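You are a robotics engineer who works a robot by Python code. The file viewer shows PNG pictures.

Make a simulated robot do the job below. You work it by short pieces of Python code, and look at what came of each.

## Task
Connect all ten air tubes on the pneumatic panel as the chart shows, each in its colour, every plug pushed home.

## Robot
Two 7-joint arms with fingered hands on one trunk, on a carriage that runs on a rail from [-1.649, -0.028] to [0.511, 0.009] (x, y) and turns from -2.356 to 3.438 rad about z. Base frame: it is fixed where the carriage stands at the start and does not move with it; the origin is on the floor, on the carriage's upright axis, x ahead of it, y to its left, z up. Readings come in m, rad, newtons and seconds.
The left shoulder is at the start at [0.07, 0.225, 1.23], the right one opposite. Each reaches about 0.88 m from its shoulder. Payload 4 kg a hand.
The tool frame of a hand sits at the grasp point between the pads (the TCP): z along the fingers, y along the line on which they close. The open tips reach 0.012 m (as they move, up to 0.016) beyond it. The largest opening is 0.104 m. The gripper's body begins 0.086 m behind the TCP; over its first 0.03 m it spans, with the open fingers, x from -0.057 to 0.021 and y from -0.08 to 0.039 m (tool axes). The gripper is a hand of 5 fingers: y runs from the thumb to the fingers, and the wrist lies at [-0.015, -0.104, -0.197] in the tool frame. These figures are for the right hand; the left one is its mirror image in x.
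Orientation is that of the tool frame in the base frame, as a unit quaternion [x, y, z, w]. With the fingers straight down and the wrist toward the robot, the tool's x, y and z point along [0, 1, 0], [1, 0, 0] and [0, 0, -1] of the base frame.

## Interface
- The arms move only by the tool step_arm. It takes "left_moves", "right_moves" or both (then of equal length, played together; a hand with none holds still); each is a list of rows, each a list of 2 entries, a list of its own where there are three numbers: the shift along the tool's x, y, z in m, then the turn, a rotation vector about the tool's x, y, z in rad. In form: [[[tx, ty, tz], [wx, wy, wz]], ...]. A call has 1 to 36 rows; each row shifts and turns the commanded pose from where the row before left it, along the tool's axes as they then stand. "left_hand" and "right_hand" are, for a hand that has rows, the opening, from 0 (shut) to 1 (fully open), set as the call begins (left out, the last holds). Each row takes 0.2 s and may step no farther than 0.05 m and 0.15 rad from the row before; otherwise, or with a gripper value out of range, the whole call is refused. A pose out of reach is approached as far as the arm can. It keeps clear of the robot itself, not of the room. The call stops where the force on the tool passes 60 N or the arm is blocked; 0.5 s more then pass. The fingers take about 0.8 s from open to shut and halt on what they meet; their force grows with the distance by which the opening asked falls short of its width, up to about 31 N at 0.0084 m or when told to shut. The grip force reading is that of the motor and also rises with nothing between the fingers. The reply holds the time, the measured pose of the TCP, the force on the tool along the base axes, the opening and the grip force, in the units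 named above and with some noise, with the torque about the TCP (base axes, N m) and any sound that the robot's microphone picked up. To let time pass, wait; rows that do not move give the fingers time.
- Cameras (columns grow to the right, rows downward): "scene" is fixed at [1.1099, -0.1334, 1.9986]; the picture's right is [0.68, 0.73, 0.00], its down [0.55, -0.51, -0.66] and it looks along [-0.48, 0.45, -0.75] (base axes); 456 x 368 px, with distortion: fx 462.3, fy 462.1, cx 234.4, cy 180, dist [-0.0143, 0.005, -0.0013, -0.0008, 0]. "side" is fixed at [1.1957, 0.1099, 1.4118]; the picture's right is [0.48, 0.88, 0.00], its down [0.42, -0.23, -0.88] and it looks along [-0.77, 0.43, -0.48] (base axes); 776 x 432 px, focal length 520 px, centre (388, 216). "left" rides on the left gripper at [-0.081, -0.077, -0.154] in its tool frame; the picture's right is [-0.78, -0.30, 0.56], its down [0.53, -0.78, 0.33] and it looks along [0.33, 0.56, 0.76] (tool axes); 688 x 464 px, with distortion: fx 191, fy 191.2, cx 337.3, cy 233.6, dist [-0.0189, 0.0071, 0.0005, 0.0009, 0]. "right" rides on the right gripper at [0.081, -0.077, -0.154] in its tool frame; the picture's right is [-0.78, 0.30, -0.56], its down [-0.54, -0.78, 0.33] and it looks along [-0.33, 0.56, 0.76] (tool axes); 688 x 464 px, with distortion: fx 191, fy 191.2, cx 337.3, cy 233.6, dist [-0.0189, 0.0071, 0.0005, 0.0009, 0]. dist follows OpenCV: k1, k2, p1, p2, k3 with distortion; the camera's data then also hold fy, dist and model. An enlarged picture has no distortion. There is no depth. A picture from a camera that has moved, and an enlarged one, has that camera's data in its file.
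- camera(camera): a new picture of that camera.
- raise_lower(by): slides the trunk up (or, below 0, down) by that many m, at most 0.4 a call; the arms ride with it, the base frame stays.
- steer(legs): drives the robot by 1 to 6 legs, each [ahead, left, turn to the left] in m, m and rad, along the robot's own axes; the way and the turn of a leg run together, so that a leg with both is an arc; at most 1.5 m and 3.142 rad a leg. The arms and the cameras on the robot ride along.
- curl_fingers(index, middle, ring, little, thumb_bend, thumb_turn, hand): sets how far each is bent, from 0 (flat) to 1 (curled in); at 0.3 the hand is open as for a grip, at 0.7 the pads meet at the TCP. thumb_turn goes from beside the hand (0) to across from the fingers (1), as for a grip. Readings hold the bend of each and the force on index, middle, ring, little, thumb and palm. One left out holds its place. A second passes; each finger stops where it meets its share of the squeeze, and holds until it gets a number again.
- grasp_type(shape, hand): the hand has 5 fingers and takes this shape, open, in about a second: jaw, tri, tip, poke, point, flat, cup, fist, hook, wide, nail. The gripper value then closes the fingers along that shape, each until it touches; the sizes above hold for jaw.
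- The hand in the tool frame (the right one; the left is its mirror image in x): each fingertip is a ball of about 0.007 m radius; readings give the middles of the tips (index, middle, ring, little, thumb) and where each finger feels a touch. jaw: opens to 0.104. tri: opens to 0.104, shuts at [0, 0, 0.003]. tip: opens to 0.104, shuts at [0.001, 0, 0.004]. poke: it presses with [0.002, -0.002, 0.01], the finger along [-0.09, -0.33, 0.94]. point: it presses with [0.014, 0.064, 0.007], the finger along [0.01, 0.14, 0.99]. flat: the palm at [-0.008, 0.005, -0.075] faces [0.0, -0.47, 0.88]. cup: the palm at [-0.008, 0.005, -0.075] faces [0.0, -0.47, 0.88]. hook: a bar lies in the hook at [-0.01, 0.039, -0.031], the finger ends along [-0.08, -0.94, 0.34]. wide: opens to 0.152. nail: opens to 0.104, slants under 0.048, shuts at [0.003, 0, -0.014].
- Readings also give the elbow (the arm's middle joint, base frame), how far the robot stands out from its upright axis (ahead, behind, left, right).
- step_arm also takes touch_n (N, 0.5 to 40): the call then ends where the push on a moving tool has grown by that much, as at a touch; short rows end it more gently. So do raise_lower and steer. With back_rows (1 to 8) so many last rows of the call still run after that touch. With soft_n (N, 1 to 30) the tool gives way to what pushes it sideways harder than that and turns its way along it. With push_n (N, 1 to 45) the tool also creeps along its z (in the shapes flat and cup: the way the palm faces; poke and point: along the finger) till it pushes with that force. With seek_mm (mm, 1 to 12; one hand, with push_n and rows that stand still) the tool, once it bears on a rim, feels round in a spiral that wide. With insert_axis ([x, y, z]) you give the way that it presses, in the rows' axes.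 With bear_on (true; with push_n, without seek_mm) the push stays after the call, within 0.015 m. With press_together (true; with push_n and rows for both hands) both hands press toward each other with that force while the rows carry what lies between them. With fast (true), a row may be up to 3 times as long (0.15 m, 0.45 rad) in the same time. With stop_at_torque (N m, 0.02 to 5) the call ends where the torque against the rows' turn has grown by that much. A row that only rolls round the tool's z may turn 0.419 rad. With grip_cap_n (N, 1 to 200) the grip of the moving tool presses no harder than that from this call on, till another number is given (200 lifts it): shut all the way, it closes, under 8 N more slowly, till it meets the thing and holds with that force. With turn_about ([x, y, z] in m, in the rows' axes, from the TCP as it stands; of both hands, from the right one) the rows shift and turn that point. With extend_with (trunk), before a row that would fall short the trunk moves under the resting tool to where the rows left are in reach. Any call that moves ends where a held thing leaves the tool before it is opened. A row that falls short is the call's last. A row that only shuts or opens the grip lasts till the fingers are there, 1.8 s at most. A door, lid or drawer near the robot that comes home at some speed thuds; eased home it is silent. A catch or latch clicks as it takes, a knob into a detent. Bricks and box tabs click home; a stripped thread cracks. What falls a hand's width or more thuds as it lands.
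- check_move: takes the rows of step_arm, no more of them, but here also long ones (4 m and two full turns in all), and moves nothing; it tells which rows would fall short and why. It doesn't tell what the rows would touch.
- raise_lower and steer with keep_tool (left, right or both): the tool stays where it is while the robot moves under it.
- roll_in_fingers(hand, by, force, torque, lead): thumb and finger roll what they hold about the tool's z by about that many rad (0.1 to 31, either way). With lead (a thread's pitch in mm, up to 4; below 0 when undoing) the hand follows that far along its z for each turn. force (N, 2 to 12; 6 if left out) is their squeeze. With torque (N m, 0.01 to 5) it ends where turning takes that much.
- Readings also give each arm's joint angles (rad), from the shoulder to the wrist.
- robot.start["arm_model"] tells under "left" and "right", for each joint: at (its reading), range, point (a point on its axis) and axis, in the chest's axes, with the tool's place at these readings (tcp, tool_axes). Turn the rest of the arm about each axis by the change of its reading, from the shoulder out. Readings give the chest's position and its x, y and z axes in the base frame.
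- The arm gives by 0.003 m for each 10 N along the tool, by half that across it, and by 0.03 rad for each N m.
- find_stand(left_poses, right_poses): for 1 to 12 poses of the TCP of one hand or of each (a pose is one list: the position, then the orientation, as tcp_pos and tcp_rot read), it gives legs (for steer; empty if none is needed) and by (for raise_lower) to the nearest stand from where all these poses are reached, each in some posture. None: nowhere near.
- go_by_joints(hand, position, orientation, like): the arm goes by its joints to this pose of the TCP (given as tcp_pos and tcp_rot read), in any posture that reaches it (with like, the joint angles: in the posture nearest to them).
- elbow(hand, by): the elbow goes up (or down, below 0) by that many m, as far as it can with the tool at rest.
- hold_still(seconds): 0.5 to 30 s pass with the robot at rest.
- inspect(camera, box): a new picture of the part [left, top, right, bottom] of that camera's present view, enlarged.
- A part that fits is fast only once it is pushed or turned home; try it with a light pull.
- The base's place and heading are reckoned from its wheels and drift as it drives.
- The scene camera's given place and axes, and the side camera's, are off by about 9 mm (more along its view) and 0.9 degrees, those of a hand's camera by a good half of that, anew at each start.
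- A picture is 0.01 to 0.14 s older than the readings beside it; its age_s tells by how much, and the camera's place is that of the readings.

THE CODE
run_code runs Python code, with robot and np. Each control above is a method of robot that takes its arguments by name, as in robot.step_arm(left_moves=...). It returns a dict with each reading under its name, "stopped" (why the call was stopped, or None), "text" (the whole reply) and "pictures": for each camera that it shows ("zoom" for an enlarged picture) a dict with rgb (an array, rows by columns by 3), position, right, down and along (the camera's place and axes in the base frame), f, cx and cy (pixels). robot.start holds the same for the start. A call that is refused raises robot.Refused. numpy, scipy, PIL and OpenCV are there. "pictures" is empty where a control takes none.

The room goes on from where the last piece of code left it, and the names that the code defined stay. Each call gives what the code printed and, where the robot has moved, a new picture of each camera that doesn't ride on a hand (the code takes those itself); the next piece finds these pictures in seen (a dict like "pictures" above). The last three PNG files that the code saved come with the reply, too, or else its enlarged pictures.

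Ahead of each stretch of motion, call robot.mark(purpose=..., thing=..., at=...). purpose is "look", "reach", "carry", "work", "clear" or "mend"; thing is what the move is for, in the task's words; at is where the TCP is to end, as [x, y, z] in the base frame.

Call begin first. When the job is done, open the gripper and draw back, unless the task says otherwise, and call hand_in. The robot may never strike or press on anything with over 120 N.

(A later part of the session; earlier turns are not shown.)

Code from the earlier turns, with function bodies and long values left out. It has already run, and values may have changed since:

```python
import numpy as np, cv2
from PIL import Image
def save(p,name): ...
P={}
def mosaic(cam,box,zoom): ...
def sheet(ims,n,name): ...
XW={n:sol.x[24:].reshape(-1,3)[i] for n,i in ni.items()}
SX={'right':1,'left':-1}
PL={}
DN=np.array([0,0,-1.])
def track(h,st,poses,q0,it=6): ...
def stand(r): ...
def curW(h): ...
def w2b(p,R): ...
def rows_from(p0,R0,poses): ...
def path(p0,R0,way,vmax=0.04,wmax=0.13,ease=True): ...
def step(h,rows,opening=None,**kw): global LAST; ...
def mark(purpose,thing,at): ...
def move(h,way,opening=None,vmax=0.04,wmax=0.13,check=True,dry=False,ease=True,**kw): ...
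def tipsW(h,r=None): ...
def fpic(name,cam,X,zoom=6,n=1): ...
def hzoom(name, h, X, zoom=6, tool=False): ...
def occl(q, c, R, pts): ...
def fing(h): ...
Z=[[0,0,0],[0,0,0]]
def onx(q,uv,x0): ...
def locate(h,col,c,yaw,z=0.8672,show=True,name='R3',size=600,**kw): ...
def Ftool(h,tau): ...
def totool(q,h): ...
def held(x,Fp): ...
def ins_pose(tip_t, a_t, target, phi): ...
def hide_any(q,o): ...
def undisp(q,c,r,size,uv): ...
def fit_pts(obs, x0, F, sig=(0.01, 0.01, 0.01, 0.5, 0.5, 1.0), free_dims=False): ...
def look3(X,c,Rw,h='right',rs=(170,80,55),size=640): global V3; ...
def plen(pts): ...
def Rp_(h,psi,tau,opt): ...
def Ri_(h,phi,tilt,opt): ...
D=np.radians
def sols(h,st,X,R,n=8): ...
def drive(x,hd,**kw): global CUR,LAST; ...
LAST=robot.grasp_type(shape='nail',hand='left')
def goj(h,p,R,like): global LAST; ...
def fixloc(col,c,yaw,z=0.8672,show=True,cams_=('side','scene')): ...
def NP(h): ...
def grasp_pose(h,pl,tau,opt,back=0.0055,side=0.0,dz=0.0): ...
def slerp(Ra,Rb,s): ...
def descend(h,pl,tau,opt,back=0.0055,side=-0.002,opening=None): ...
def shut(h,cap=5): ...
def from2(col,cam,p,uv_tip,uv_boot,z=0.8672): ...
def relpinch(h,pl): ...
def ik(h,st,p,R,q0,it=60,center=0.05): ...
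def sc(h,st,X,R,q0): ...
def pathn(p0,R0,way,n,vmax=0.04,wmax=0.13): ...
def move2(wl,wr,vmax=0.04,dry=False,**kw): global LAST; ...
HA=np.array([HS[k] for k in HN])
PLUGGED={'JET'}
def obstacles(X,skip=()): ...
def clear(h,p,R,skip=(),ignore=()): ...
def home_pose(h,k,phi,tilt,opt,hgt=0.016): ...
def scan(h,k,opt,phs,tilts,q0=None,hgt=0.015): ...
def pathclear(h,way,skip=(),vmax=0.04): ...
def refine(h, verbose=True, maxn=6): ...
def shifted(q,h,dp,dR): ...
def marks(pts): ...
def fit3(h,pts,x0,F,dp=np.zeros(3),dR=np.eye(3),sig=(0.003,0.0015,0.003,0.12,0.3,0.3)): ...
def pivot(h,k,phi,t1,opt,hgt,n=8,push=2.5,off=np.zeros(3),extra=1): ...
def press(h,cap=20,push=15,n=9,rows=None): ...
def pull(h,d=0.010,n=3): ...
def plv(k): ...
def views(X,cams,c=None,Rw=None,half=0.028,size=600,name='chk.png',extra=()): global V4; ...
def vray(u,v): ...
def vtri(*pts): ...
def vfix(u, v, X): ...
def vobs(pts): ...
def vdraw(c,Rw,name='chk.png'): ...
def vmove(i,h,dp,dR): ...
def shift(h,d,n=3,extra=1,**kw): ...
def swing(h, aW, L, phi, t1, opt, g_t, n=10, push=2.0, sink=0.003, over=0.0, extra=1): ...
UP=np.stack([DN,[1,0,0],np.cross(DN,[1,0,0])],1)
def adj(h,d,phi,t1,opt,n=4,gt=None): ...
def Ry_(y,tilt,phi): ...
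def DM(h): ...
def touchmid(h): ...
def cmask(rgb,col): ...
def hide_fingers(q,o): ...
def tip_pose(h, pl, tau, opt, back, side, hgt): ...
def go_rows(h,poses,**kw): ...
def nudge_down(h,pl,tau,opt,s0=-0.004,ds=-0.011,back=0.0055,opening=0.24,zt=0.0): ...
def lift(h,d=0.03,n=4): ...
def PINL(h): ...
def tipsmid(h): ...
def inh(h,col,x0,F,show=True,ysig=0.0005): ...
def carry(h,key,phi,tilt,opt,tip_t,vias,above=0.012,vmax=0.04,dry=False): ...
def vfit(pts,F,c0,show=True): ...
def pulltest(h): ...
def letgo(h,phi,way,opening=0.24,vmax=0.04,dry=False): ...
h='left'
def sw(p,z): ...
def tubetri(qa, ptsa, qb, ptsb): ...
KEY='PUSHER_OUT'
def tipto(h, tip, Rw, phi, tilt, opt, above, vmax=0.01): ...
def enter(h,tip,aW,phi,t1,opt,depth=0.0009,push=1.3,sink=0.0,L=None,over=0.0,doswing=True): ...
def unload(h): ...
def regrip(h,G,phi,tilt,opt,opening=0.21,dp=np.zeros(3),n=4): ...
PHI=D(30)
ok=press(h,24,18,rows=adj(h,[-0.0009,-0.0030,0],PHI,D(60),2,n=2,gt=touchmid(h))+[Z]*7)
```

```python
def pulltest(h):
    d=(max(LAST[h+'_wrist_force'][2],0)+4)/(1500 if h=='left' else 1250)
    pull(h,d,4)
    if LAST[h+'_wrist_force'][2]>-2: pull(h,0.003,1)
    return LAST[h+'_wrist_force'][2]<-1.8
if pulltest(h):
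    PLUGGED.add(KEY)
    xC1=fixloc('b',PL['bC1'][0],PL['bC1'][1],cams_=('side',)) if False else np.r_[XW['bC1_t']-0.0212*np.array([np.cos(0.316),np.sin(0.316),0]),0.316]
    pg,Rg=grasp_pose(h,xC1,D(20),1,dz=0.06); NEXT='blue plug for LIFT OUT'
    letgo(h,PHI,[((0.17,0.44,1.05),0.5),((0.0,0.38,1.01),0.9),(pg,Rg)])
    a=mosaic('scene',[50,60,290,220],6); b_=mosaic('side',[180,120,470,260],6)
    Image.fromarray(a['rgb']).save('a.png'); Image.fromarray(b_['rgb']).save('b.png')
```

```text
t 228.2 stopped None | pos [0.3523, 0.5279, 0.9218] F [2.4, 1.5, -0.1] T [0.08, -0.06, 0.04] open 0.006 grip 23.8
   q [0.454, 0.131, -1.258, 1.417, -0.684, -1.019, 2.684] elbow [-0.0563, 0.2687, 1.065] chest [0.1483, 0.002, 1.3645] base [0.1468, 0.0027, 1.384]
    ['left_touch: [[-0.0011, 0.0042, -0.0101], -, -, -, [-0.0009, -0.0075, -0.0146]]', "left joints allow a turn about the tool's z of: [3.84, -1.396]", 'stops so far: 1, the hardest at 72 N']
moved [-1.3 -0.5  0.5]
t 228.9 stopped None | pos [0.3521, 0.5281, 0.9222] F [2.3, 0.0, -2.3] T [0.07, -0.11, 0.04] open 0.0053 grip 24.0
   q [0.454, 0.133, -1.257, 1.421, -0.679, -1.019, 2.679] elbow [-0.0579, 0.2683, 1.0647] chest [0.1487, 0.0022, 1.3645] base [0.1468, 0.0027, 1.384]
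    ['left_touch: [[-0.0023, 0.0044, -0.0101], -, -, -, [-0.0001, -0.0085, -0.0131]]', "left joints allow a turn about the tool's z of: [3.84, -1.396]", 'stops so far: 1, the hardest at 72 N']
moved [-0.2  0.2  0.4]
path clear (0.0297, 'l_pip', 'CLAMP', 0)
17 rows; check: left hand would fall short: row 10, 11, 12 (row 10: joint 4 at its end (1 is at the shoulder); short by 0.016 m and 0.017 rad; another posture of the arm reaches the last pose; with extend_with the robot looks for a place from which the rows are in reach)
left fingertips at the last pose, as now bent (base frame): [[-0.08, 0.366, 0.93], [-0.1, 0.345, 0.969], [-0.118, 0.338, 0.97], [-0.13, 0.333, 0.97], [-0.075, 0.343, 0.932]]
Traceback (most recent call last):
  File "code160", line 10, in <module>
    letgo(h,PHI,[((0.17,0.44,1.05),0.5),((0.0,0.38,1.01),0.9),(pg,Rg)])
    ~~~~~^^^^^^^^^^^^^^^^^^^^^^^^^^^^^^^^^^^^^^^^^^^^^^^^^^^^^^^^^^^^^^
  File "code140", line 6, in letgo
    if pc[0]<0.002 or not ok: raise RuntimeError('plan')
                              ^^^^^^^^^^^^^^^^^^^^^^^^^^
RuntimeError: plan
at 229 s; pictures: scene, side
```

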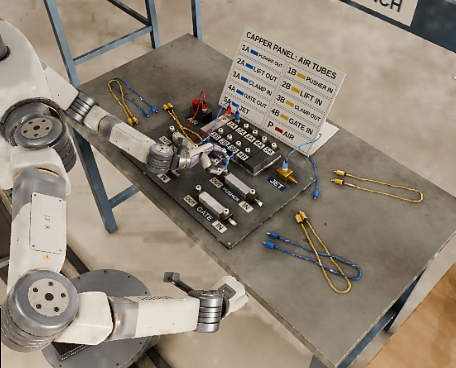

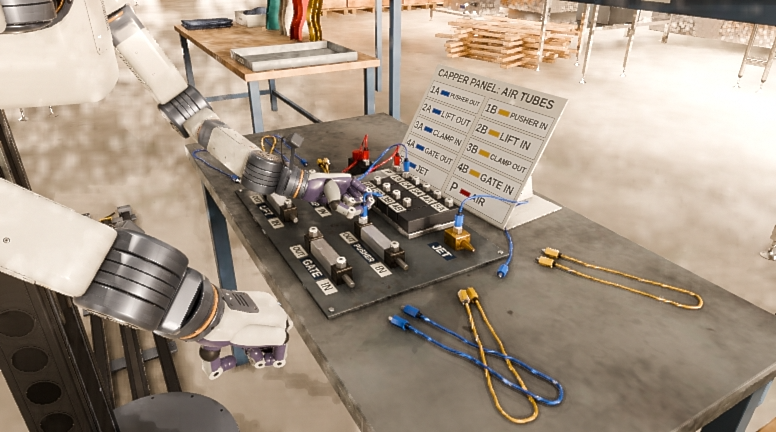

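```python
def showtrack(h,way,vmax=0.04,skip=(),every=2):
    ps,_=path(*curW(h),way,vmax); tr=track(h,stand(LAST),[w2b(*x) for x in ps],LAST[h+'_joint angles'])
    for i,((p,R),(q,e,m,pts)) in enumerate(zip(ps,tr)):
        if i%every==0 or i==len(ps)-1: print(i,p.round(3),clear(h,p,R,skip=skip),q.round(2),round(e,3),round(m,2),pts[3].round(2))
pg,Rg=grasp_pose(h,xC1,D(20),1,dz=0.05)
wy=[((0.17,0.50,1.01),0.5),((0.0,0.45,0.98),0.88),(pg,Rg)]
letgo(h,PHI,wy,dry=True)
p0,R0=curW(h); showtrack(h,[(p0+[-0.03,-0.02,0.06],R0)]+[(np.array(w[0]),slerp(R0,Rg,w[1]) if np.isscalar(w[1]) else w[1]) for w in wy],skip=(KEY,))
for ph in (120,140,160,180):
  for t in (66,76):
    p,R=home_pose(h,'LIFT_OUT',D(ph),D(t),1,0.013); q_,e,m,pts=ik(h,stand(LAST),*w2b(p,R),[0.9,0.9,-1.3,1.9,0.3,-1.0,0.3],it=60); print(ph,t,clear(h,p,R,skip=('LIFT_OUT',)),round(e,3),round(m,2),q_.round(2),pts[3].round(2),pts[5].round(2))
```

```text
path clear (0.0298, 'l_pip', 'CLAMP', 0)
16 rows; check: every row is in reach
left fingertips at the last pose, as now bent (base frame): [[-0.08, 0.366, 0.919], [-0.1, 0.345, 0.959], [-0.118, 0.339, 0.96], [-0.13, 0.334, 0.96], [-0.075, 0.343, 0.922]]
0 [0.347 0.522 0.939] (0.0349, 'r_dip', 'PUSHER') [ 0.4   0.14 -1.18  1.5  -0.68 -1.02  2.58] 0.0 0.42 [-0.06  0.26  1.06]
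2 [0.312 0.507 0.987] (0.0627, 'l_pip', 'pCLAMP_IN') [ 0.3   0.21 -1.06  1.77 -0.6  -1.09  2.33] 0.0 0.61 [-0.09  0.23  1.05]
4 [0.237 0.503 1.005] (0.0838, 'l_pip', 'pCLAMP_IN') [ 0.26  0.37 -0.94  2.01 -0.36 -1.21  2.02] 0.0 0.5 [-0.15  0.23  1.06]
6 [0.156 0.498 1.01 ] (0.096, 'l_pip', 'pCLAMP_OUT') [ 0.22  0.56 -0.82  2.17 -0.15 -1.28  1.83] 0.0 0.34 [-0.21  0.22  1.08]
8 [0.077 0.482 1.001] (0.0952, 't_ip', 'pLIFT_OUT') [ 0.11  0.77 -0.7   2.27 -0.02 -1.24  1.77] 0.0 0.24 [-0.28  0.2   1.12]
10 [0.008 0.455 0.983] (0.0904, 't_ip', 'pLIFT_OUT') [-0.04  0.99 -0.62  2.33  0.04 -1.15  1.77] 0.0 0.18 [-0.33  0.17  1.17]
12 [-0.041  0.415  0.953] (0.0946, 't_ip', 'panel') [-0.27  1.15 -0.57  2.34 -0.07 -1.01  1.9 ] 0.0 0.17 [-0.36  0.15  1.22]
14 [-0.072  0.367  0.911] (0.0578, 't_tip', 'table') [-0.47  1.21 -0.59  2.29 -0.3  -0.93  2.07] 0.0 0.22 [-0.38  0.13  1.24]
15 [-0.076  0.358  0.903] (0.0497, 't_tip', 'table') [-0.49  1.21 -0.61  2.28 -0.35 -0.92  2.1 ] 0.0 0.23 [-0.38  0.13  1.24]
120 66 (0.0216, 'i_dip', 'LIFT') 0.0 0.48 [-0.02  0.62 -1.14  2.03 -1.04 -1.19  0.27] [-0.24  0.15  1.08] [0.07 0.21 1.02]
120 76 (0.0203, 'i_dip', 'LIFT') 0.0 0.58 [-0.05  0.58 -1.15  1.93 -1.26 -1.2   0.28] [-0.23  0.14  1.07] [0.08 0.2  0.99]
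140 66 (0.0216, 'i_dip', 'LIFT') 0.0 0.59 [-0.1   0.36 -1.    1.92 -1.13 -1.41  0.21] [-0.17  0.11  1.04] [0.13 0.22 1.02]
140 76 (0.0203, 'i_dip', 'LIFT') 0.0 0.59 [-0.11  0.32 -1.01  1.81 -1.32 -1.42  0.21] [-0.15  0.1   1.04] [0.14 0.21 0.99]
160 66 (0.0219, 'i_dip', 'LIFT') 0.0 0.44 [-0.12  0.09 -0.83  1.76 -1.27 -1.57  0.22] [-0.08  0.09  1.03] [0.19 0.25 1.02]
160 76 (0.0158, 'cam', 'table') 0.0 0.43 [-0.12  0.05 -0.84  1.64 -1.43 -1.58  0.2 ] [-0.07  0.09  1.03] [0.21 0.25 0.99]
180 66 (0.0221, 'i_tip', 'LIFT') 0.0 0.25 [-0.05 -0.11 -0.7   1.57 -1.36 -1.76  0.29] [-0.01  0.1   1.03] [0.24 0.3  1.02]
180 76 (0.0014, 'cam', 'panel') 0.0 0.21 [-0.03 -0.14 -0.71  1.44 -1.48 -1.79  0.26] [0.   0.11 1.03] [0.25 0.3  0.99]
at 229 s; pictures: scene, side
```

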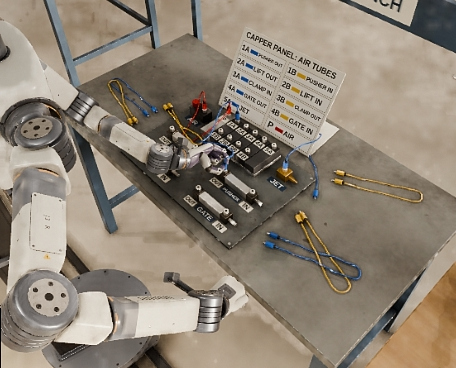

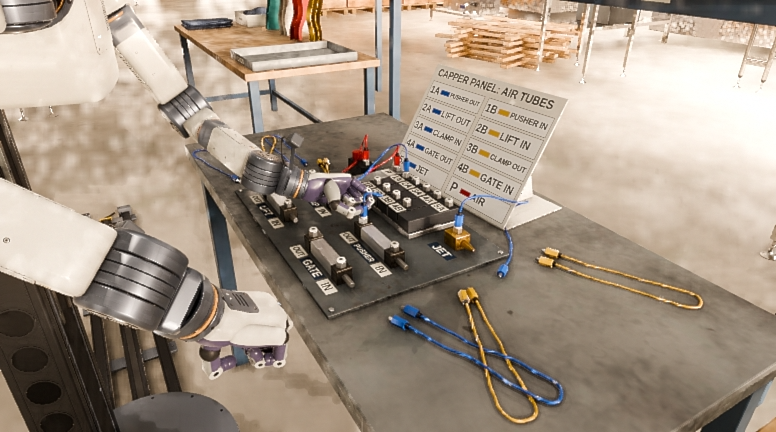

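```python
letgo(h,PHI,wy)
a=mosaic('scene',[50,60,290,220],6); b_=mosaic('side',[180,120,470,260],6)
Image.fromarray(a['rgb']).save('a.png'); Image.fromarray(b_['rgb']).save('b.png')
hzoom('w1','left',np.array([-0.12,0.42,0.87]),zoom=1.5); Image.fromarray(P['w1']['rgb']).resize((1376,928),Image.BICUBIC).save('c.png')
```

```text
path clear (0.0298, 'l_pip', 'CLAMP', 0)
16 rows; check: every row is in reach
left fingertips at the last pose, as now bent (base frame): [[-0.08, 0.366, 0.919], [-0.1, 0.345, 0.959], [-0.118, 0.339, 0.96], [-0.13, 0.334, 0.96], [-0.075, 0.343, 0.922]]
t 229.8 stopped None | pos [0.3524, 0.5287, 0.9257] F [0.4, 0.0, -0.1] T [0.03, -0.01, 0.02] open 0.028 grip 0.0
   q [0.456, 0.133, -1.255, 1.426, -0.679, -1.021, 2.676] elbow [-0.0579, 0.2683, 1.0647] chest [0.1481, 0.002, 1.3641] base [0.1468, 0.0027, 1.384]
    ["left joints allow a turn about the tool's z of: [3.84, -1.396]", 'stops so far: 1, the hardest at 72 N']
t 233.5 stopped None | pos [-0.0769, 0.3556, 0.9043] F [-0.1, 0.7, -0.5] T [0.02, -0.02, -0.04] open 0.0252 grip 0.0
   q [0.091, 1.346, -1.279, 2.286, -0.419, -0.998, 2.354] elbow [-0.3802, 0.1871, 1.272] chest [0.1479, 0.0018, 1.3642] base [0.1468, 0.0026, 1.384]
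    ["left joints allow a turn about the tool's z of: [1.222, -1.92]", 'stops so far: 1, the hardest at 72 N']
at 234 s; pictures: scene, side, a.png, b.png, c.png
```

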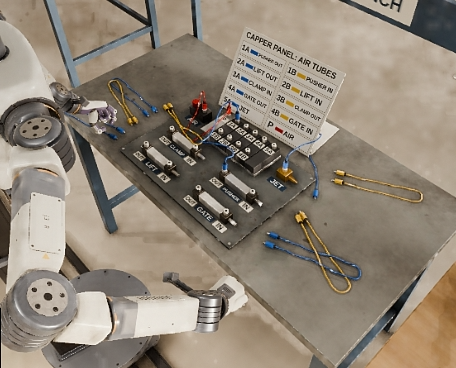

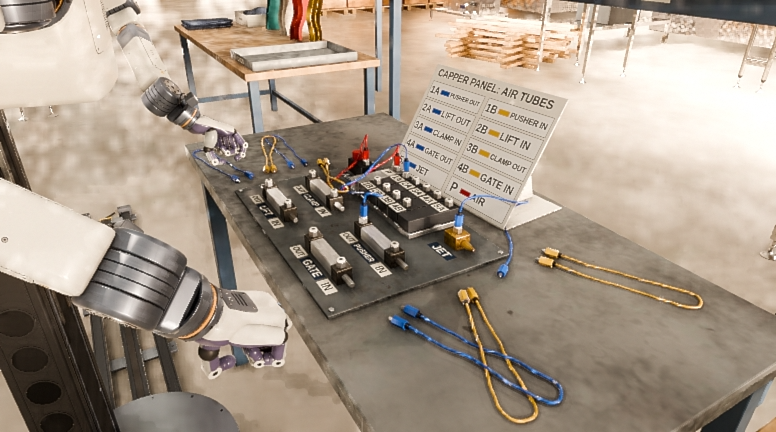

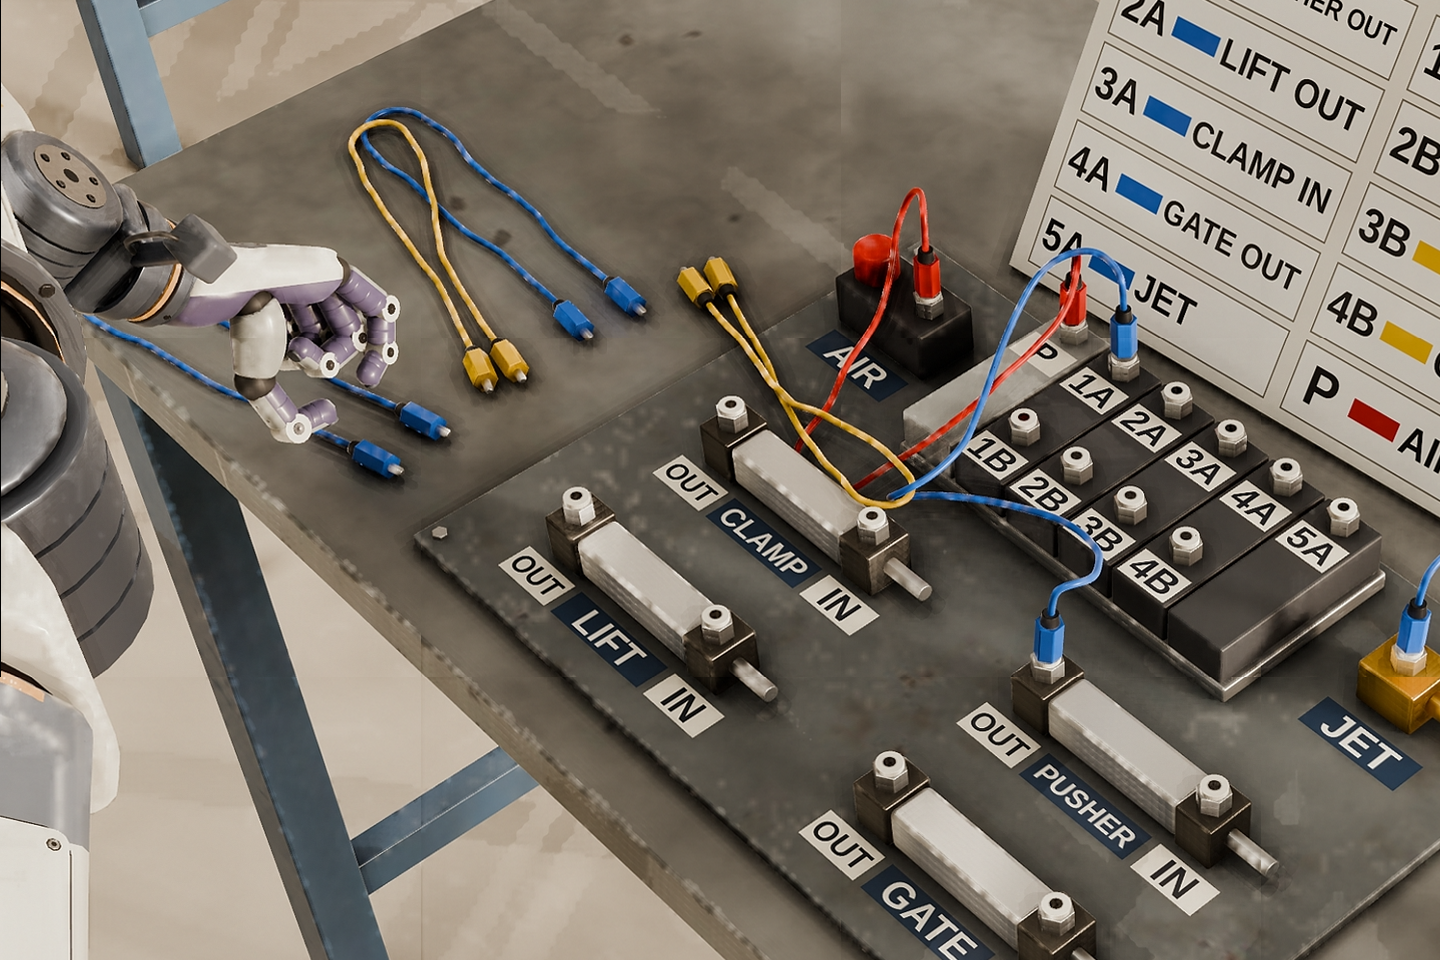

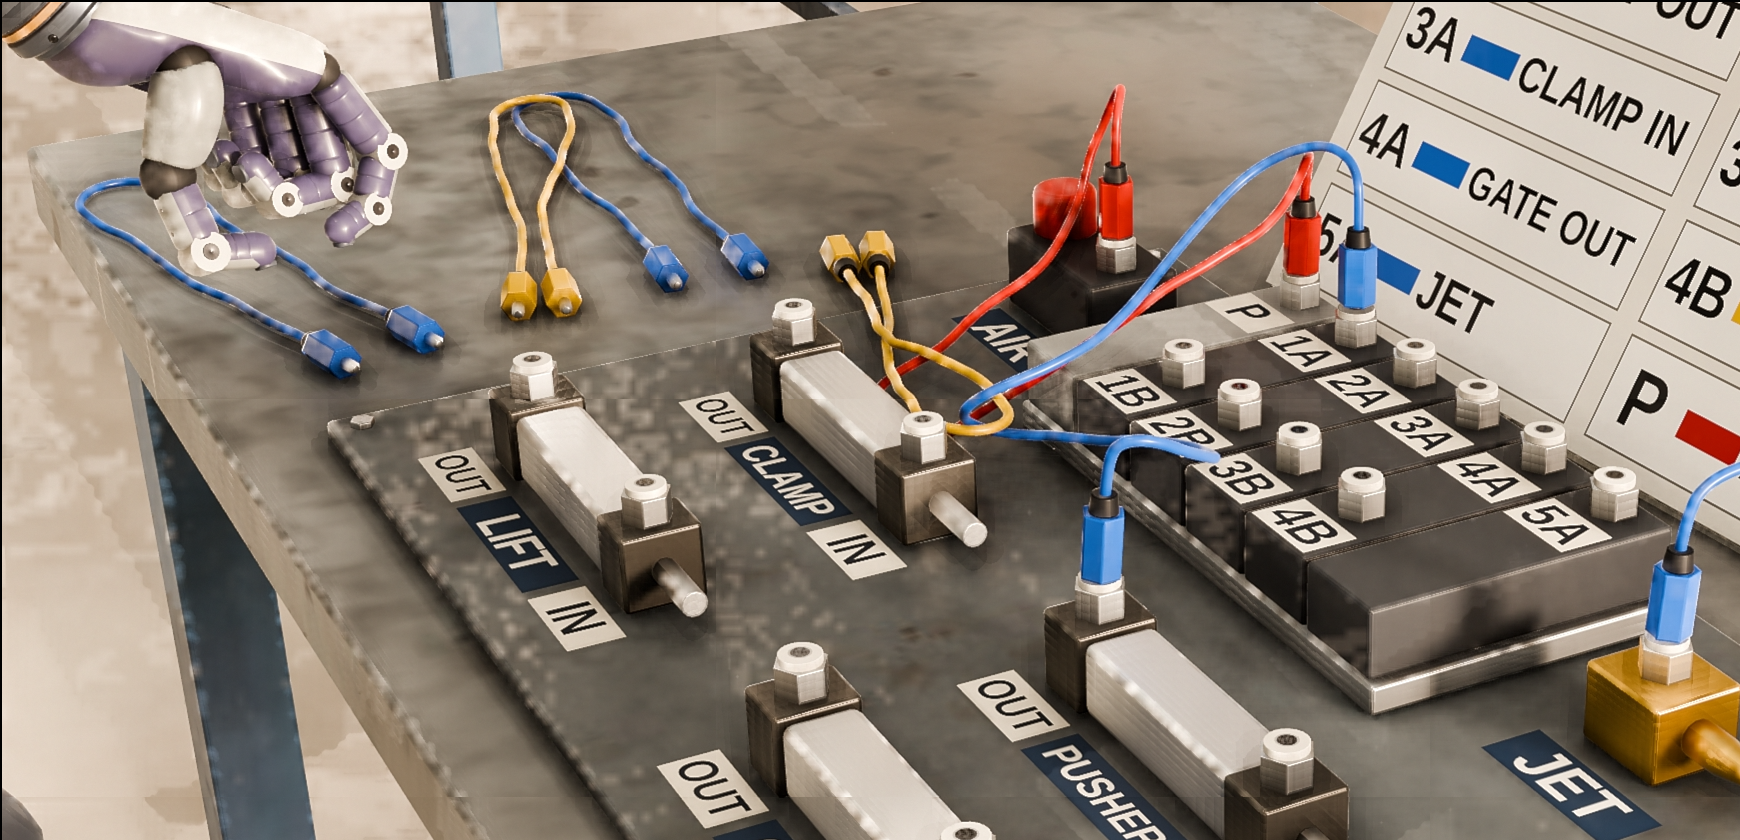

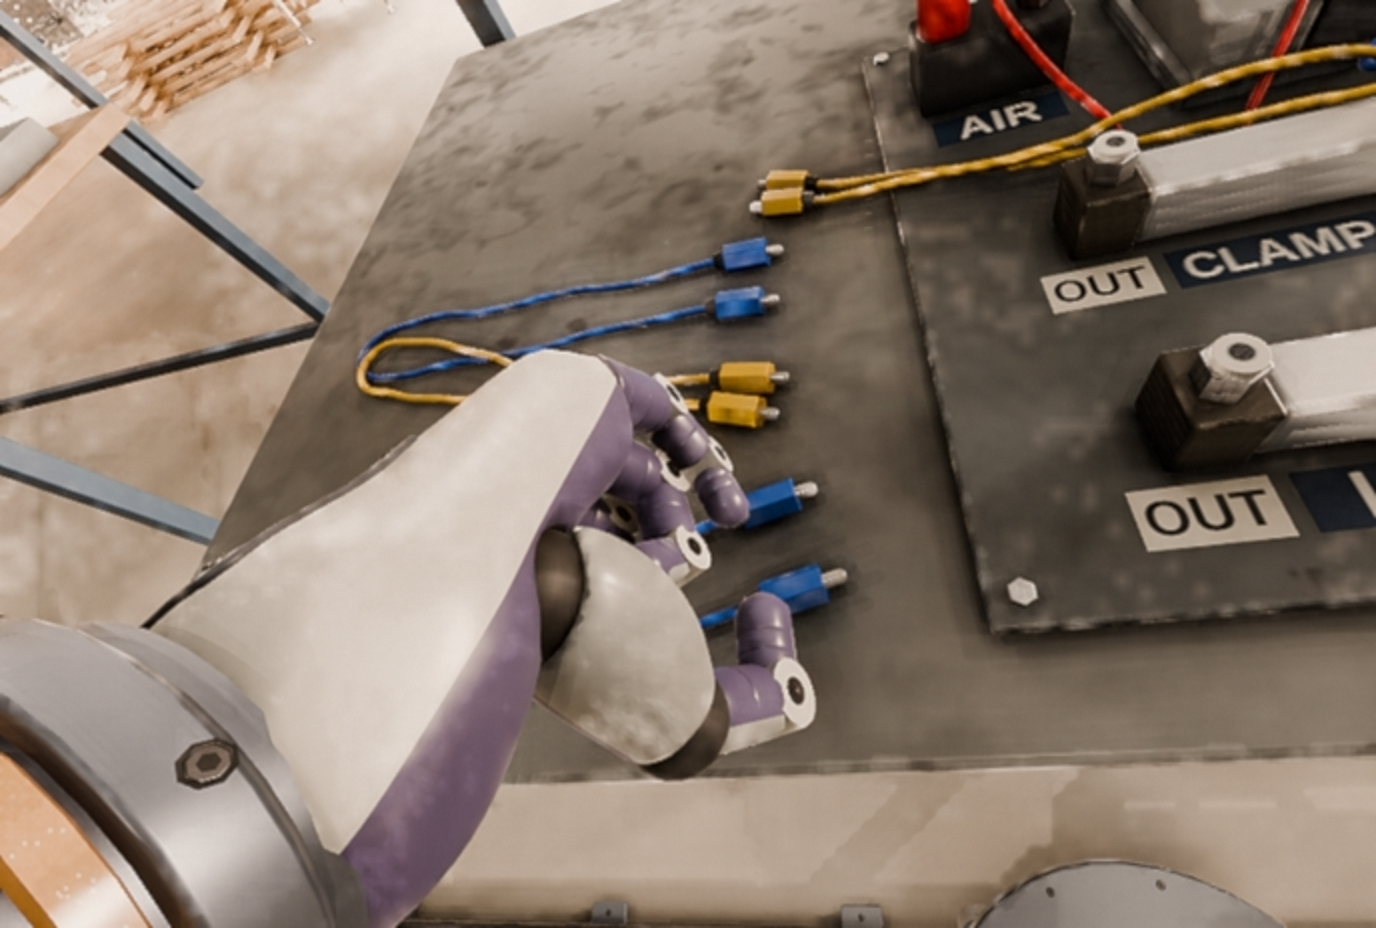

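```python
xC2=locate(h,'b',PL['bC2'][0]+[0.003,0,0],PL['bC2'][1],hide=hide_fingers); i2=np.array(Image.open('chk.png'))
xC1=locate(h,'b',xC1[:3],xC1[3],hide=hide_fingers); i1=np.array(Image.open('chk.png'))
sheet([i1,i2],2,'a.png'); d=xC2[:3]-xC1[:3]; aa=np.array([np.cos(xC1[3]),np.sin(xC1[3]),0]); print('neighbour along',d@aa,'side',d@np.cross([0,0,1],aa))
if np.linalg.norm(xC1[:2]-PL['bC1'][0][:2])<0.008:
    TAU=D(20); pl=xC1[:4].copy()
    mark('reach','blue plug for LIFT OUT',tip_pose(h,pl,TAU,1,0.0065,-0.0135,0.008)[0])
    nudge_down(h,pl,TAU,1,back=0.0065)
    xx=locate(h,'b',pl[:3]-0.007*np.cross([0,0,1],aa),pl[3],hide=hide_fingers); relpinch(h,xx)
```

```text
plug [-0.0834  0.3992  0.8672  0.237  -0.0001  0.006 ] yaw 13.6 err 0.00013
plug [-0.0739  0.3602  0.8672  0.2462 -0.0003 -0.026 ] yaw 14.1 err 0.00011
neighbour along 0.0002885209738561886 side 0.040105271748505186
t 234.8 stopped None | pos [-0.0746, 0.3569, 0.8647] F [0.0, 0.3, 0.3] T [0.0, 0.03, 0.01] open 0.0252 grip 0.1
   q [0.119, 1.272, -1.335, 2.147, -0.487, -0.906, 2.368] elbow [-0.3711, 0.1887, 1.2492] chest [0.1479, 0.002, 1.3642] base [0.1468, 0.0027, 1.384]
    ["left joints allow a turn about the tool's z of: [0.873, -2.094]", 'stops so far: 1, the hardest at 72 N']
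t 236.9 stopped stopped in row 8 (left hand): the force on the tool changed by as much as was asked; the commanded pose now lies on the row's line, as far along as the tool got | pos [-0.0726, 0.3491, 0.853] F [-0.1, -0.3, 0.8] T [0.0, 0.0, 0.04] open 0.0253 grip 0.0
   q [0.091, 1.251, -1.339, 2.126, -0.529, -0.908, 2.384] elbow [-0.3652, 0.1875, 1.2393] chest [0.1478, 0.002, 1.3641] base [0.1468, 0.0027, 1.384]
    ['left_touch: [-, -, -, -, [0.0025, -0.0227, -0.0072]]', "left joints allow a turn about the tool's z of: [1.047, -2.094]", 'stops so far: 1, the hardest at 72 N', "stopped in row 8 (left hand): the force on the tool changed by as much as was asked; the commanded pose now lies on the row's line, as far along as the tool got"]
   tips [-0.0019, 0.0195, -0.0137] [-0.0031, -0.0199, -0.0149] ff [0.2, 0.1, 0.1, 0.0, 0.7, 0.0] tipsW [[-0.0808, 0.3668, 0.8665], [-0.0706, 0.3288, 0.8681]]
plug [-0.0719  0.352   0.8672  0.171  -0.0008 -0.0193] yaw 9.8 err 9e-05
pinch rel. to plug (mm): along -4.5 side -3.1 up 0.1
at 237 s; pictures: scene, side, a.png, chk.png
```

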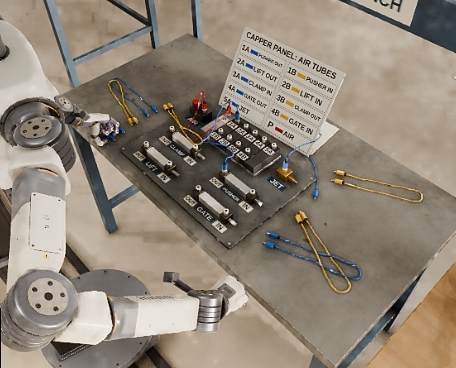

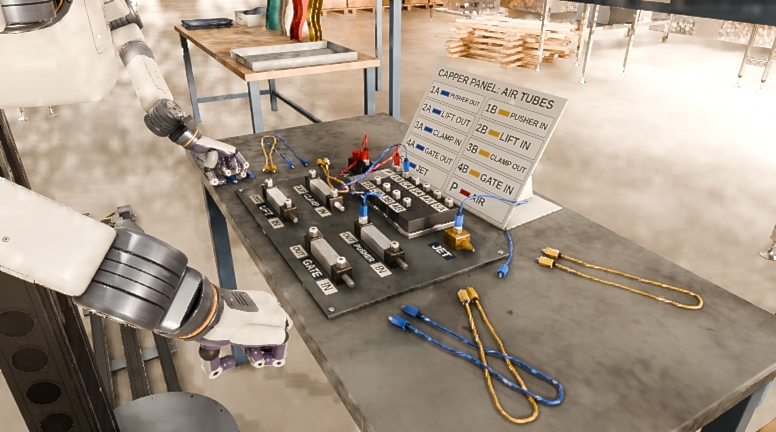

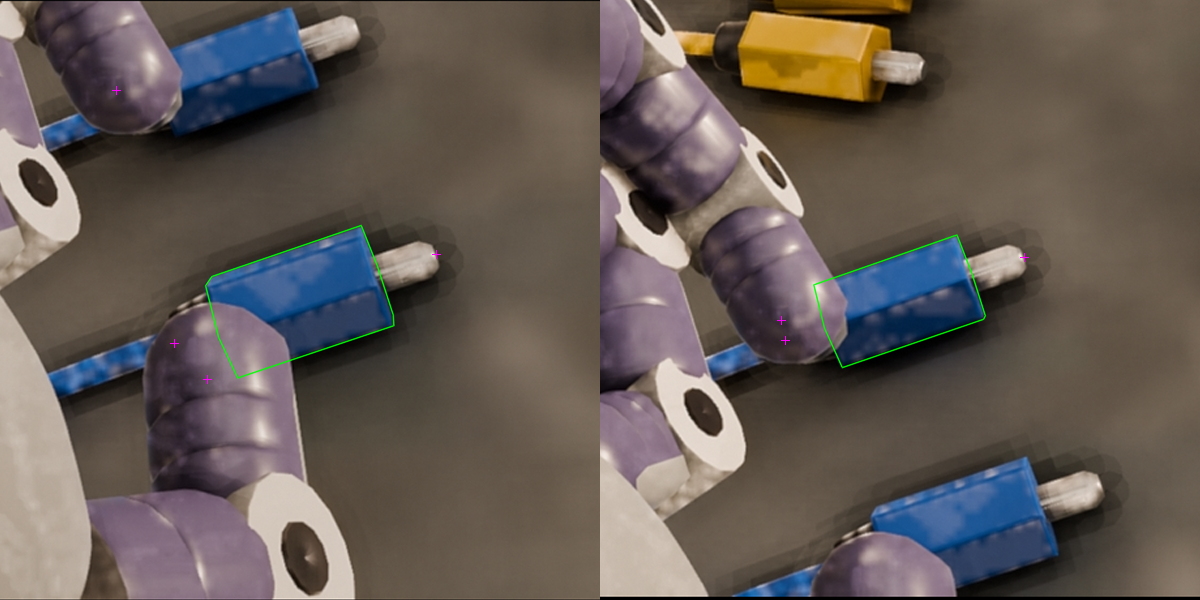

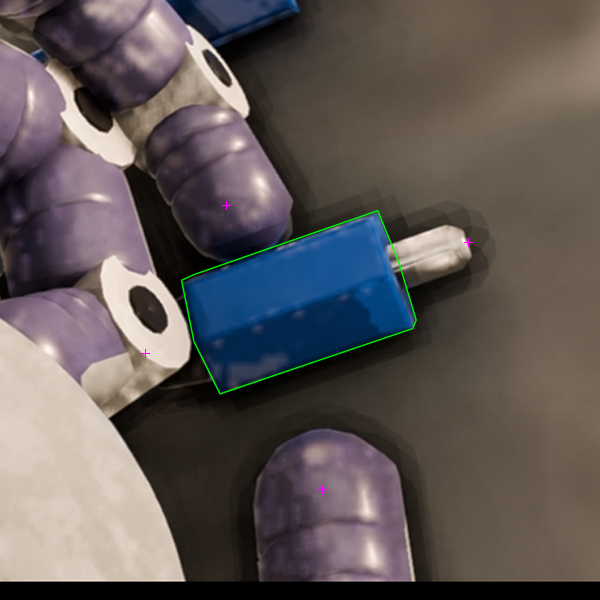

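```python
def shut(h,cap=5,d=None):
    p0,R0=curW(h); rows=[Z]*5
    if d is not None: rows=[[[float(v) for v in R0.T@np.array(d)],[0,0,0]]]+[Z]*4
    step(h,rows,opening=0,grip_cap_n=cap,push_n=3,insert_axis=[float(v) for v in R0.T@DN]); fing(h)
def holding(h): return LAST[h+'_opening']>0.004 and LAST[h+'_finger forces'][0]>1 and LAST[h+'_finger forces'][4]>1
def carry(h,key,phi,tilt,opt,tip_t,vias,above=0.012,vmax=0.04,dry=False):
    p0,R0=curW(h); R1=Ri_(h,phi,tilt,opt); p1=XW[key]+[0,0,above]-R1@tip_t
    way=[(np.array(v[:3]),slerp(R0,R1,v[3]) if len(v)==4 else Ri_(h,D(v[3]),D(v[4]),opt)) for v in vias]
    way+=[(p1+[0,0,0.022],slerp(way[-1][1],R1,0.92)),(p1,R1)]
    pc=pathclear(h,way,vmax=vmax); print('path clear',pc)
    if dry: showtrack(h,way,vmax); return move(h,way,vmax=vmax,dry=True)
    if pc[0]<0.002: raise RuntimeError('too close')
    move(h,way,vmax=vmax); fing(h)
def tipguess(h,pitch,opt,L=0.026):
    s=SX[h]*(1 if opt==1 else -1); return touchmid(h)+L*np.array([s*np.cos(D(pitch)),0,np.sin(D(pitch))])
shut(h,5,d=-aa*0.0015)
KEY='LIFT_OUT'; PHI=D(105); TILT=D(72); FL=Rp_(h,0,TAU,1).T
mark('carry','blue plug to LIFT OUT',XW[KEY]+[0,0,0.03])
lift(h,0.025,3)
if holding(h):
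    carry(h,KEY,PHI,TILT,1,tipguess(h,14,1),[(-0.03,0.38,0.945,175,20),(0.03,0.40,0.975,145,52)],above=0.009,vmax=0.03)
    views(XW[KEY]+[0,0,0.016],['left','side','scene'],half=0.03,size=640)
```

```text
t 238.4 stopped None | pos [-0.0747, 0.3452, 0.8532] F [-1.1, 0.1, 2.1] T [-0.01, 0.02, 0.02] open 0.0118 grip 3.6
   q [0.089, 1.255, -1.339, 2.121, -0.534, -0.902, 2.391] elbow [-0.3721, 0.1856, 1.2436] chest [0.148, 0.0015, 1.3642] base [0.1468, 0.0027, 1.384]
    ['left_touch: [[-0.0016, 0.0076, -0.0129], -, -, -, [-0.0024, -0.0092, -0.0131]]', "left joints allow a turn about the tool's z of: [1.047, -2.094]", 'stops so far: 1, the hardest at 72 N']
   tips [-0.0023, 0.0125, -0.0146] [-0.0027, -0.0143, -0.0157] ff [4.0, 0.0, 0.0, 0.0, 3.4, 0.0] tipsW [[-0.0811, 0.3561, 0.8677], [-0.0747, 0.3301, 0.8688]]
t 239.5 stopped None | pos [-0.0751, 0.3479, 0.877] F [0.0, 0.1, -0.5] T [0.01, -0.02, 0.01] open 0.01 grip 3.4
   q [0.093, 1.309, -1.325, 2.201, -0.499, -0.923, 2.367] elbow [-0.3745, 0.1875, 1.2607] chest [0.1479, 0.0018, 1.3642] base [0.1468, 0.0027, 1.384]
    ['left_touch: [[-0.0032, 0.0058, -0.0147], -, -, -, [-0.0021, -0.0087, -0.0121]]', "left joints allow a turn about the tool's z of: [1.047, -2.094]", 'stops so far: 1, the hardest at 72 N']
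   tips [-0.0031, 0.012, -0.0129] [-0.0032, -0.0153, -0.0147] ff [2.9, 0.0, 0.0, 0.0, 2.6, 0.0] tipsW [[-0.0801, 0.3587, 0.8902], [-0.0741, 0.332, 0.8919]]
path clear (0.0268, 'i_tip', 'pLIFT_OUT', 20)
t 244.1 stopped None | pos [0.0741, 0.4218, 0.9461] F [-0.4, 1.0, 0.0] T [0.01, -0.02, 0.03] open 0.0095 grip 3.0
   q [0.705, 0.773, -2.012, 2.086, -0.955, -1.426, 0.572] elbow [-0.2522, 0.3093, 1.1657] chest [0.1479, 0.0019, 1.364] base [0.1468, 0.0027, 1.384]
    ['left_touch: [[-0.0023, 0.0059, -0.0102], -, -, -, [-0.0007, -0.008, -0.0082]]', "left joints allow a turn about the tool's z of: [2.967, -2.967]", 'stops so far: 1, the hardest at 72 N']
   tips [-0.0031, 0.012, -0.0129] [-0.0032, -0.0137, -0.016] ff [2.8, 0.0, 0.1, 0.1, 3.1, 0.0] tipsW [[0.0885, 0.4118, 0.9472], [0.0644, 0.4022, 0.9481]]
at 244 s; pictures: scene, side, chk.png
```

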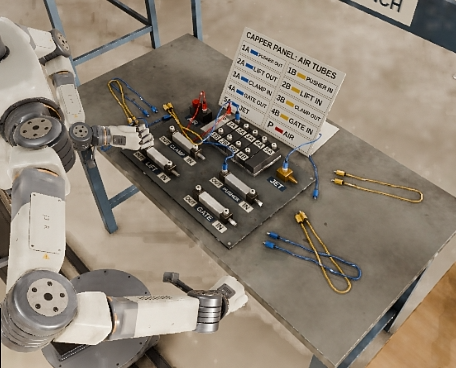

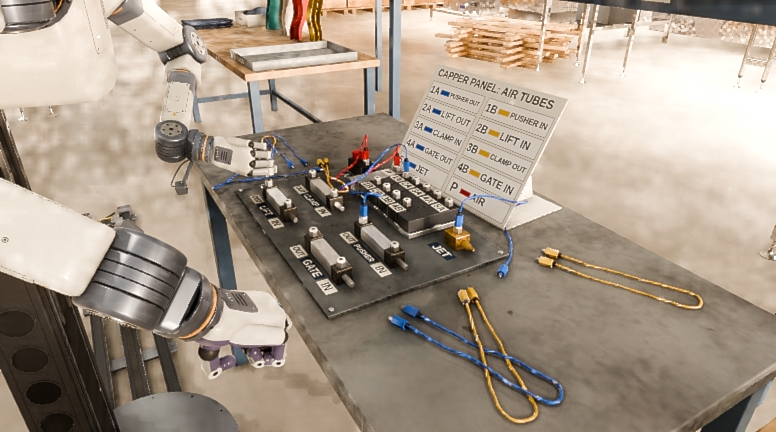

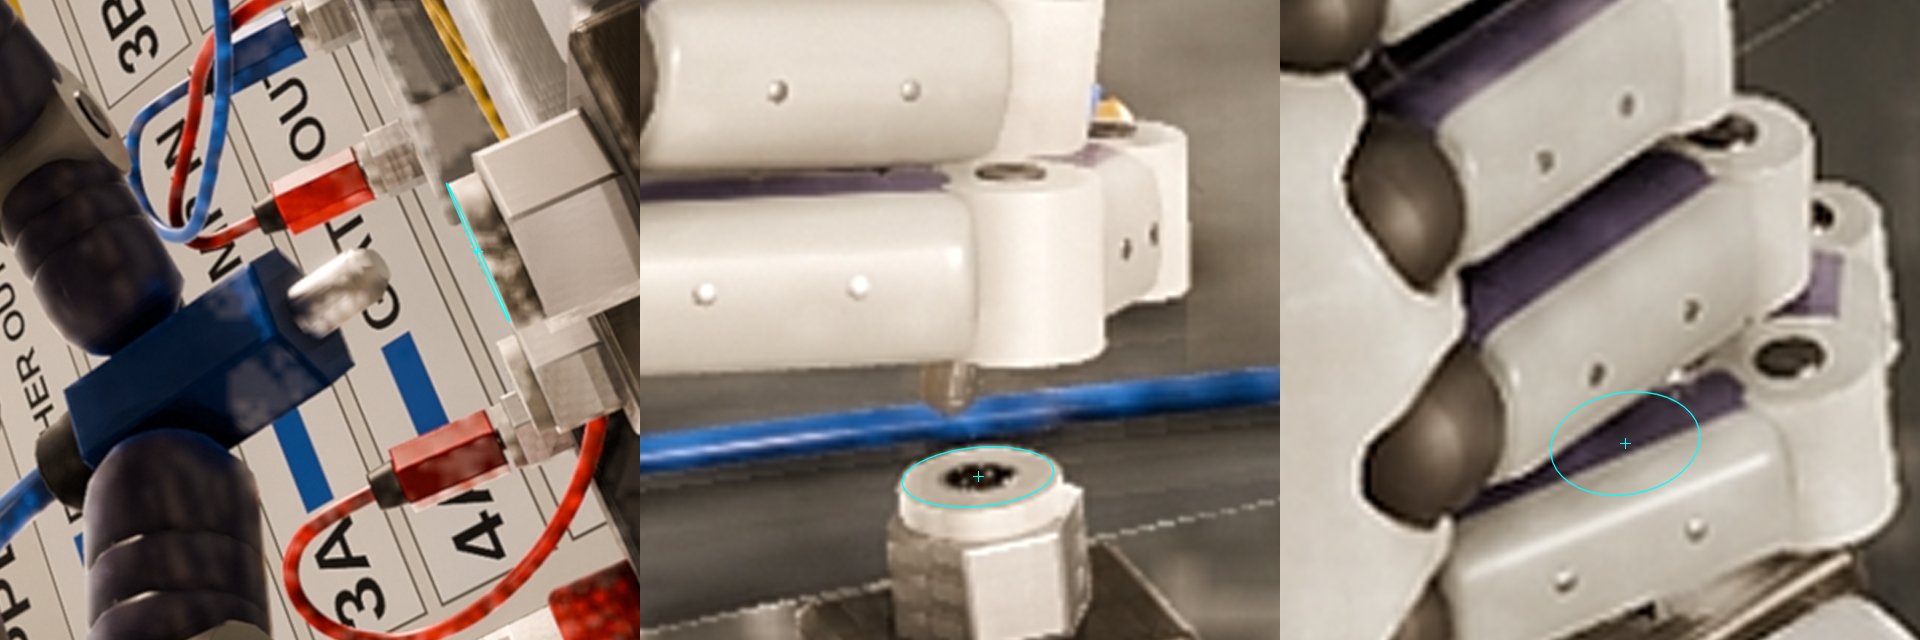

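```python
vfix(483,251,XW[KEY]); vfix(979,476,XW[KEY]); p,R=curW(h)
F0=R@Rp_(h,0,D(3),1).T
cW,Rw,tip=vfit([('tip',378,264),('tip',947,409),('front',273,249),('front',251,260),('front',278,341),('front',330,385),('front',355,363),('rear',63,392),('rear',83,462)],F0,p+R@touchmid(h)+F0[:,0]*0.005)
def report(h,tip,Rw):
    p,R=curW(h); g=p+R@touchmid(h); a=Rw[:,0]; at=R.T@a
    print('L',round((tip-g)@a,4),'pinch off axis',((g-tip)-a*((g-tip)@a)).round(4),'a_t',at.round(3),'pitch',np.degrees(np.arctan2(at[2],abs(at[0]))).round(1),'corner in tool',(R.T@Rw[:,1]).round(2))
report(h,tip,Rw)
for t in (78,84,90):
    Rr=Ri_(h,PHI,D(t),1); tip_t=R.T@(tip-p); pe=XW[KEY]-[0,0,0.013]-Rr@tip_t; q_,e,m,pts=ik(h,stand(LAST),*w2b(pe,Rr),LAST[h+'_joint angles'],it=30)
    print(t,clear(h,pe,Rr,skip=(KEY,)),round(e,3),round(m,2),pts[3].round(2),pts[5].round(2),'cam',((HA[-2,:3]*[-1,1,1])@Rr.T+pe).round(3))
fpic('w3','side',np.array([-0.05,0.42,0.88]),zoom=4); save(P['w3'],'b.png')
```

```text
res [[0.2, -0.1], [0.0, -0.7], [0.1, -0.6], [-0.4, 0.1], [-0.1, -0.5], [0.4, 0.3], [0.2, 0.1], [-0.3, -0.2], [0.0, 0.2]]
tip-port [ 2.3 -2.8  9.1] a [ 0.102 -0.335 -0.937] lean 20.5
L 0.0264 pinch off axis [-0.0002  0.0009 -0.0003] a_t [-0.999  0.012 -0.04 ] pitch -2.3 corner in tool [ 0.01  1.   -0.01]
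78 (0.0185, 'i_dip', 'LIFT') 0.0 0.56 [-0.27  0.23  1.12] [0.02 0.21 0.98] cam [0.037 0.229 0.877]
84 (0.0181, 'i_dip', 'LIFT') 0.0 0.62 [-0.26  0.22  1.11] [0.02 0.2  0.96] cam [0.037 0.233 0.86 ]
90 (0.0162, 'i_pip', 'LIFT') 0.0 0.69 [-0.25  0.21  1.1 ] [0.02 0.2  0.94] cam [0.035 0.237 0.844]
at 244 s; pictures: chk.png, b.png
```

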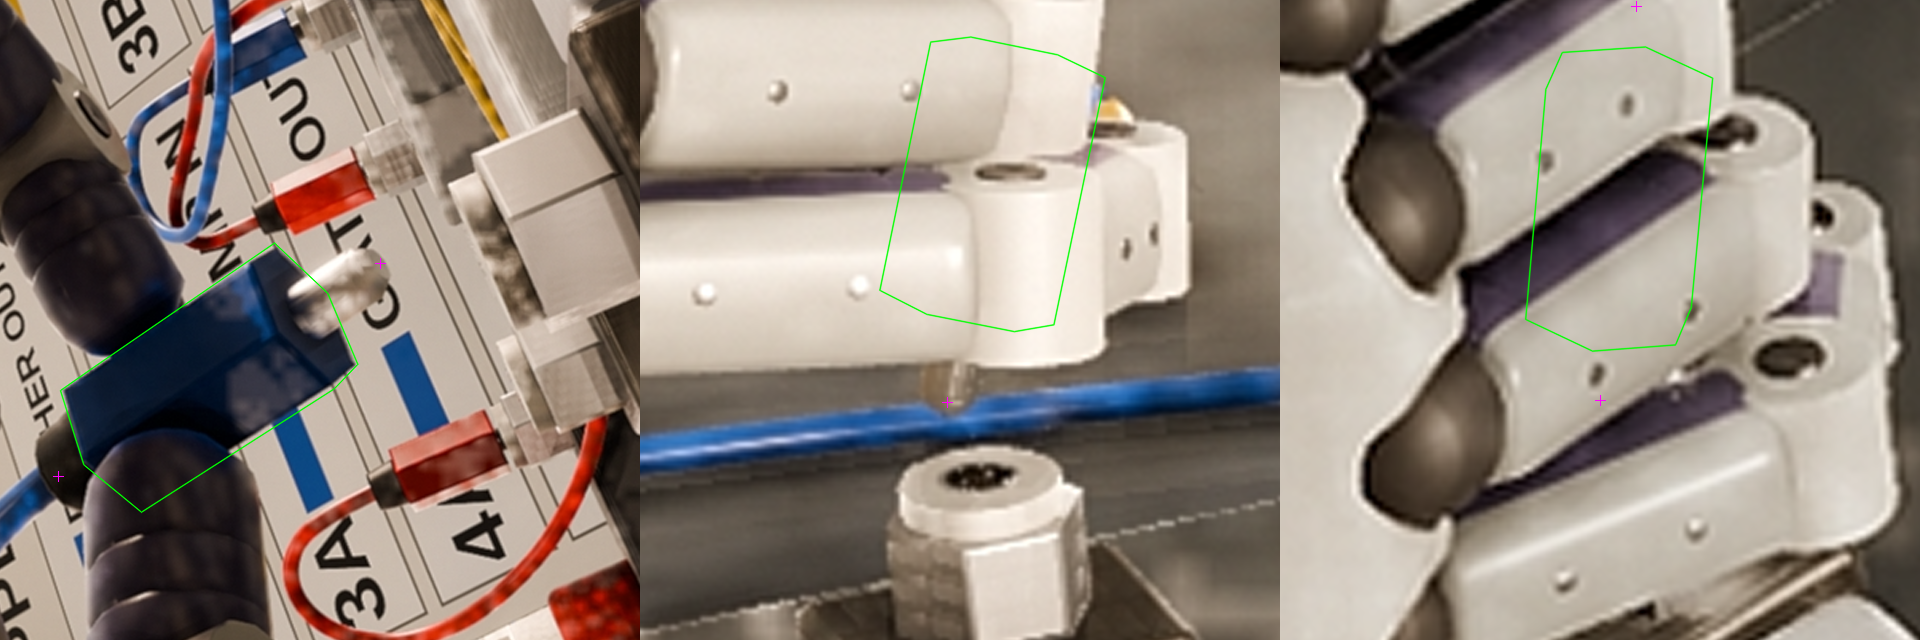

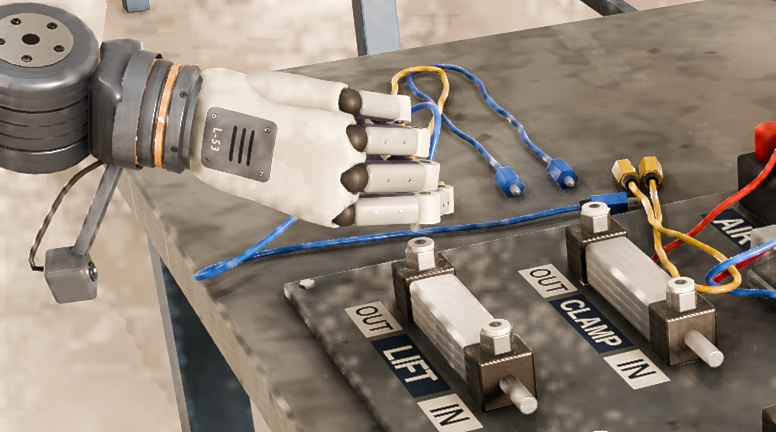

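```python
enter(h,tip,Rw[:,0],PHI,D(90),1,push=1.5)
views(XW[KEY]+[0,0,0.014],['left','side'],XW[KEY]+[0,0,0.0195],UP,half=0.027,size=700)
```

```text
t 245.5 stopped None | pos [0.0727, 0.4253, 0.9373] F [-0.6, 0.7, 1.1] T [-0.04, 0.01, 0.02] open 0.0089 grip 2.7
   q [0.696, 0.764, -2.009, 2.047, -0.963, -1.414, 0.592] elbow [-0.2488, 0.3098, 1.1626] chest [0.1479, 0.0018, 1.3641] base [0.1468, 0.0027, 1.384]
    ['left_touch: [[-0.002, 0.0045, -0.0089], -, -, -, [-0.0015, -0.0083, -0.0099]]', "left joints allow a turn about the tool's z of: [2.967, -2.967]", 'stops so far: 1, the hardest at 72 N']
clear (0.0291, 'i_pip', 'LIFT')
t 247.3 stopped None | pos [0.074, 0.416, 0.9409] F [-0.1, -0.6, 0.3] T [-0.01, 0.01, -0.04] open 0.0089 grip 2.8
   q [0.607, 0.665, -2.04, 1.864, -1.232, -1.583, 0.518] elbow [-0.2249, 0.2996, 1.1311] chest [0.1478, 0.0019, 1.364] base [0.1468, 0.0027, 1.384]
    ['left_touch: [[-0.0008, 0.006, -0.0091], -, -, -, [-0.0009, -0.0076, -0.009]]', "left joints allow a turn about the tool's z of: [1.745, -2.443]", 'stops so far: 1, the hardest at 72 N']
   tips [-0.0037, 0.0111, -0.0124] [-0.0025, -0.0132, -0.0141] ff [3.4, 0.0, 0.0, 0.0, 4.1, 0.1] tipsW [[0.0873, 0.4065, 0.9372], [0.0642, 0.3986, 0.9385]]
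pinch rel port [-0.0006  0.0011  0.0255]
at 247 s; pictures: scene, side, chk.png
```

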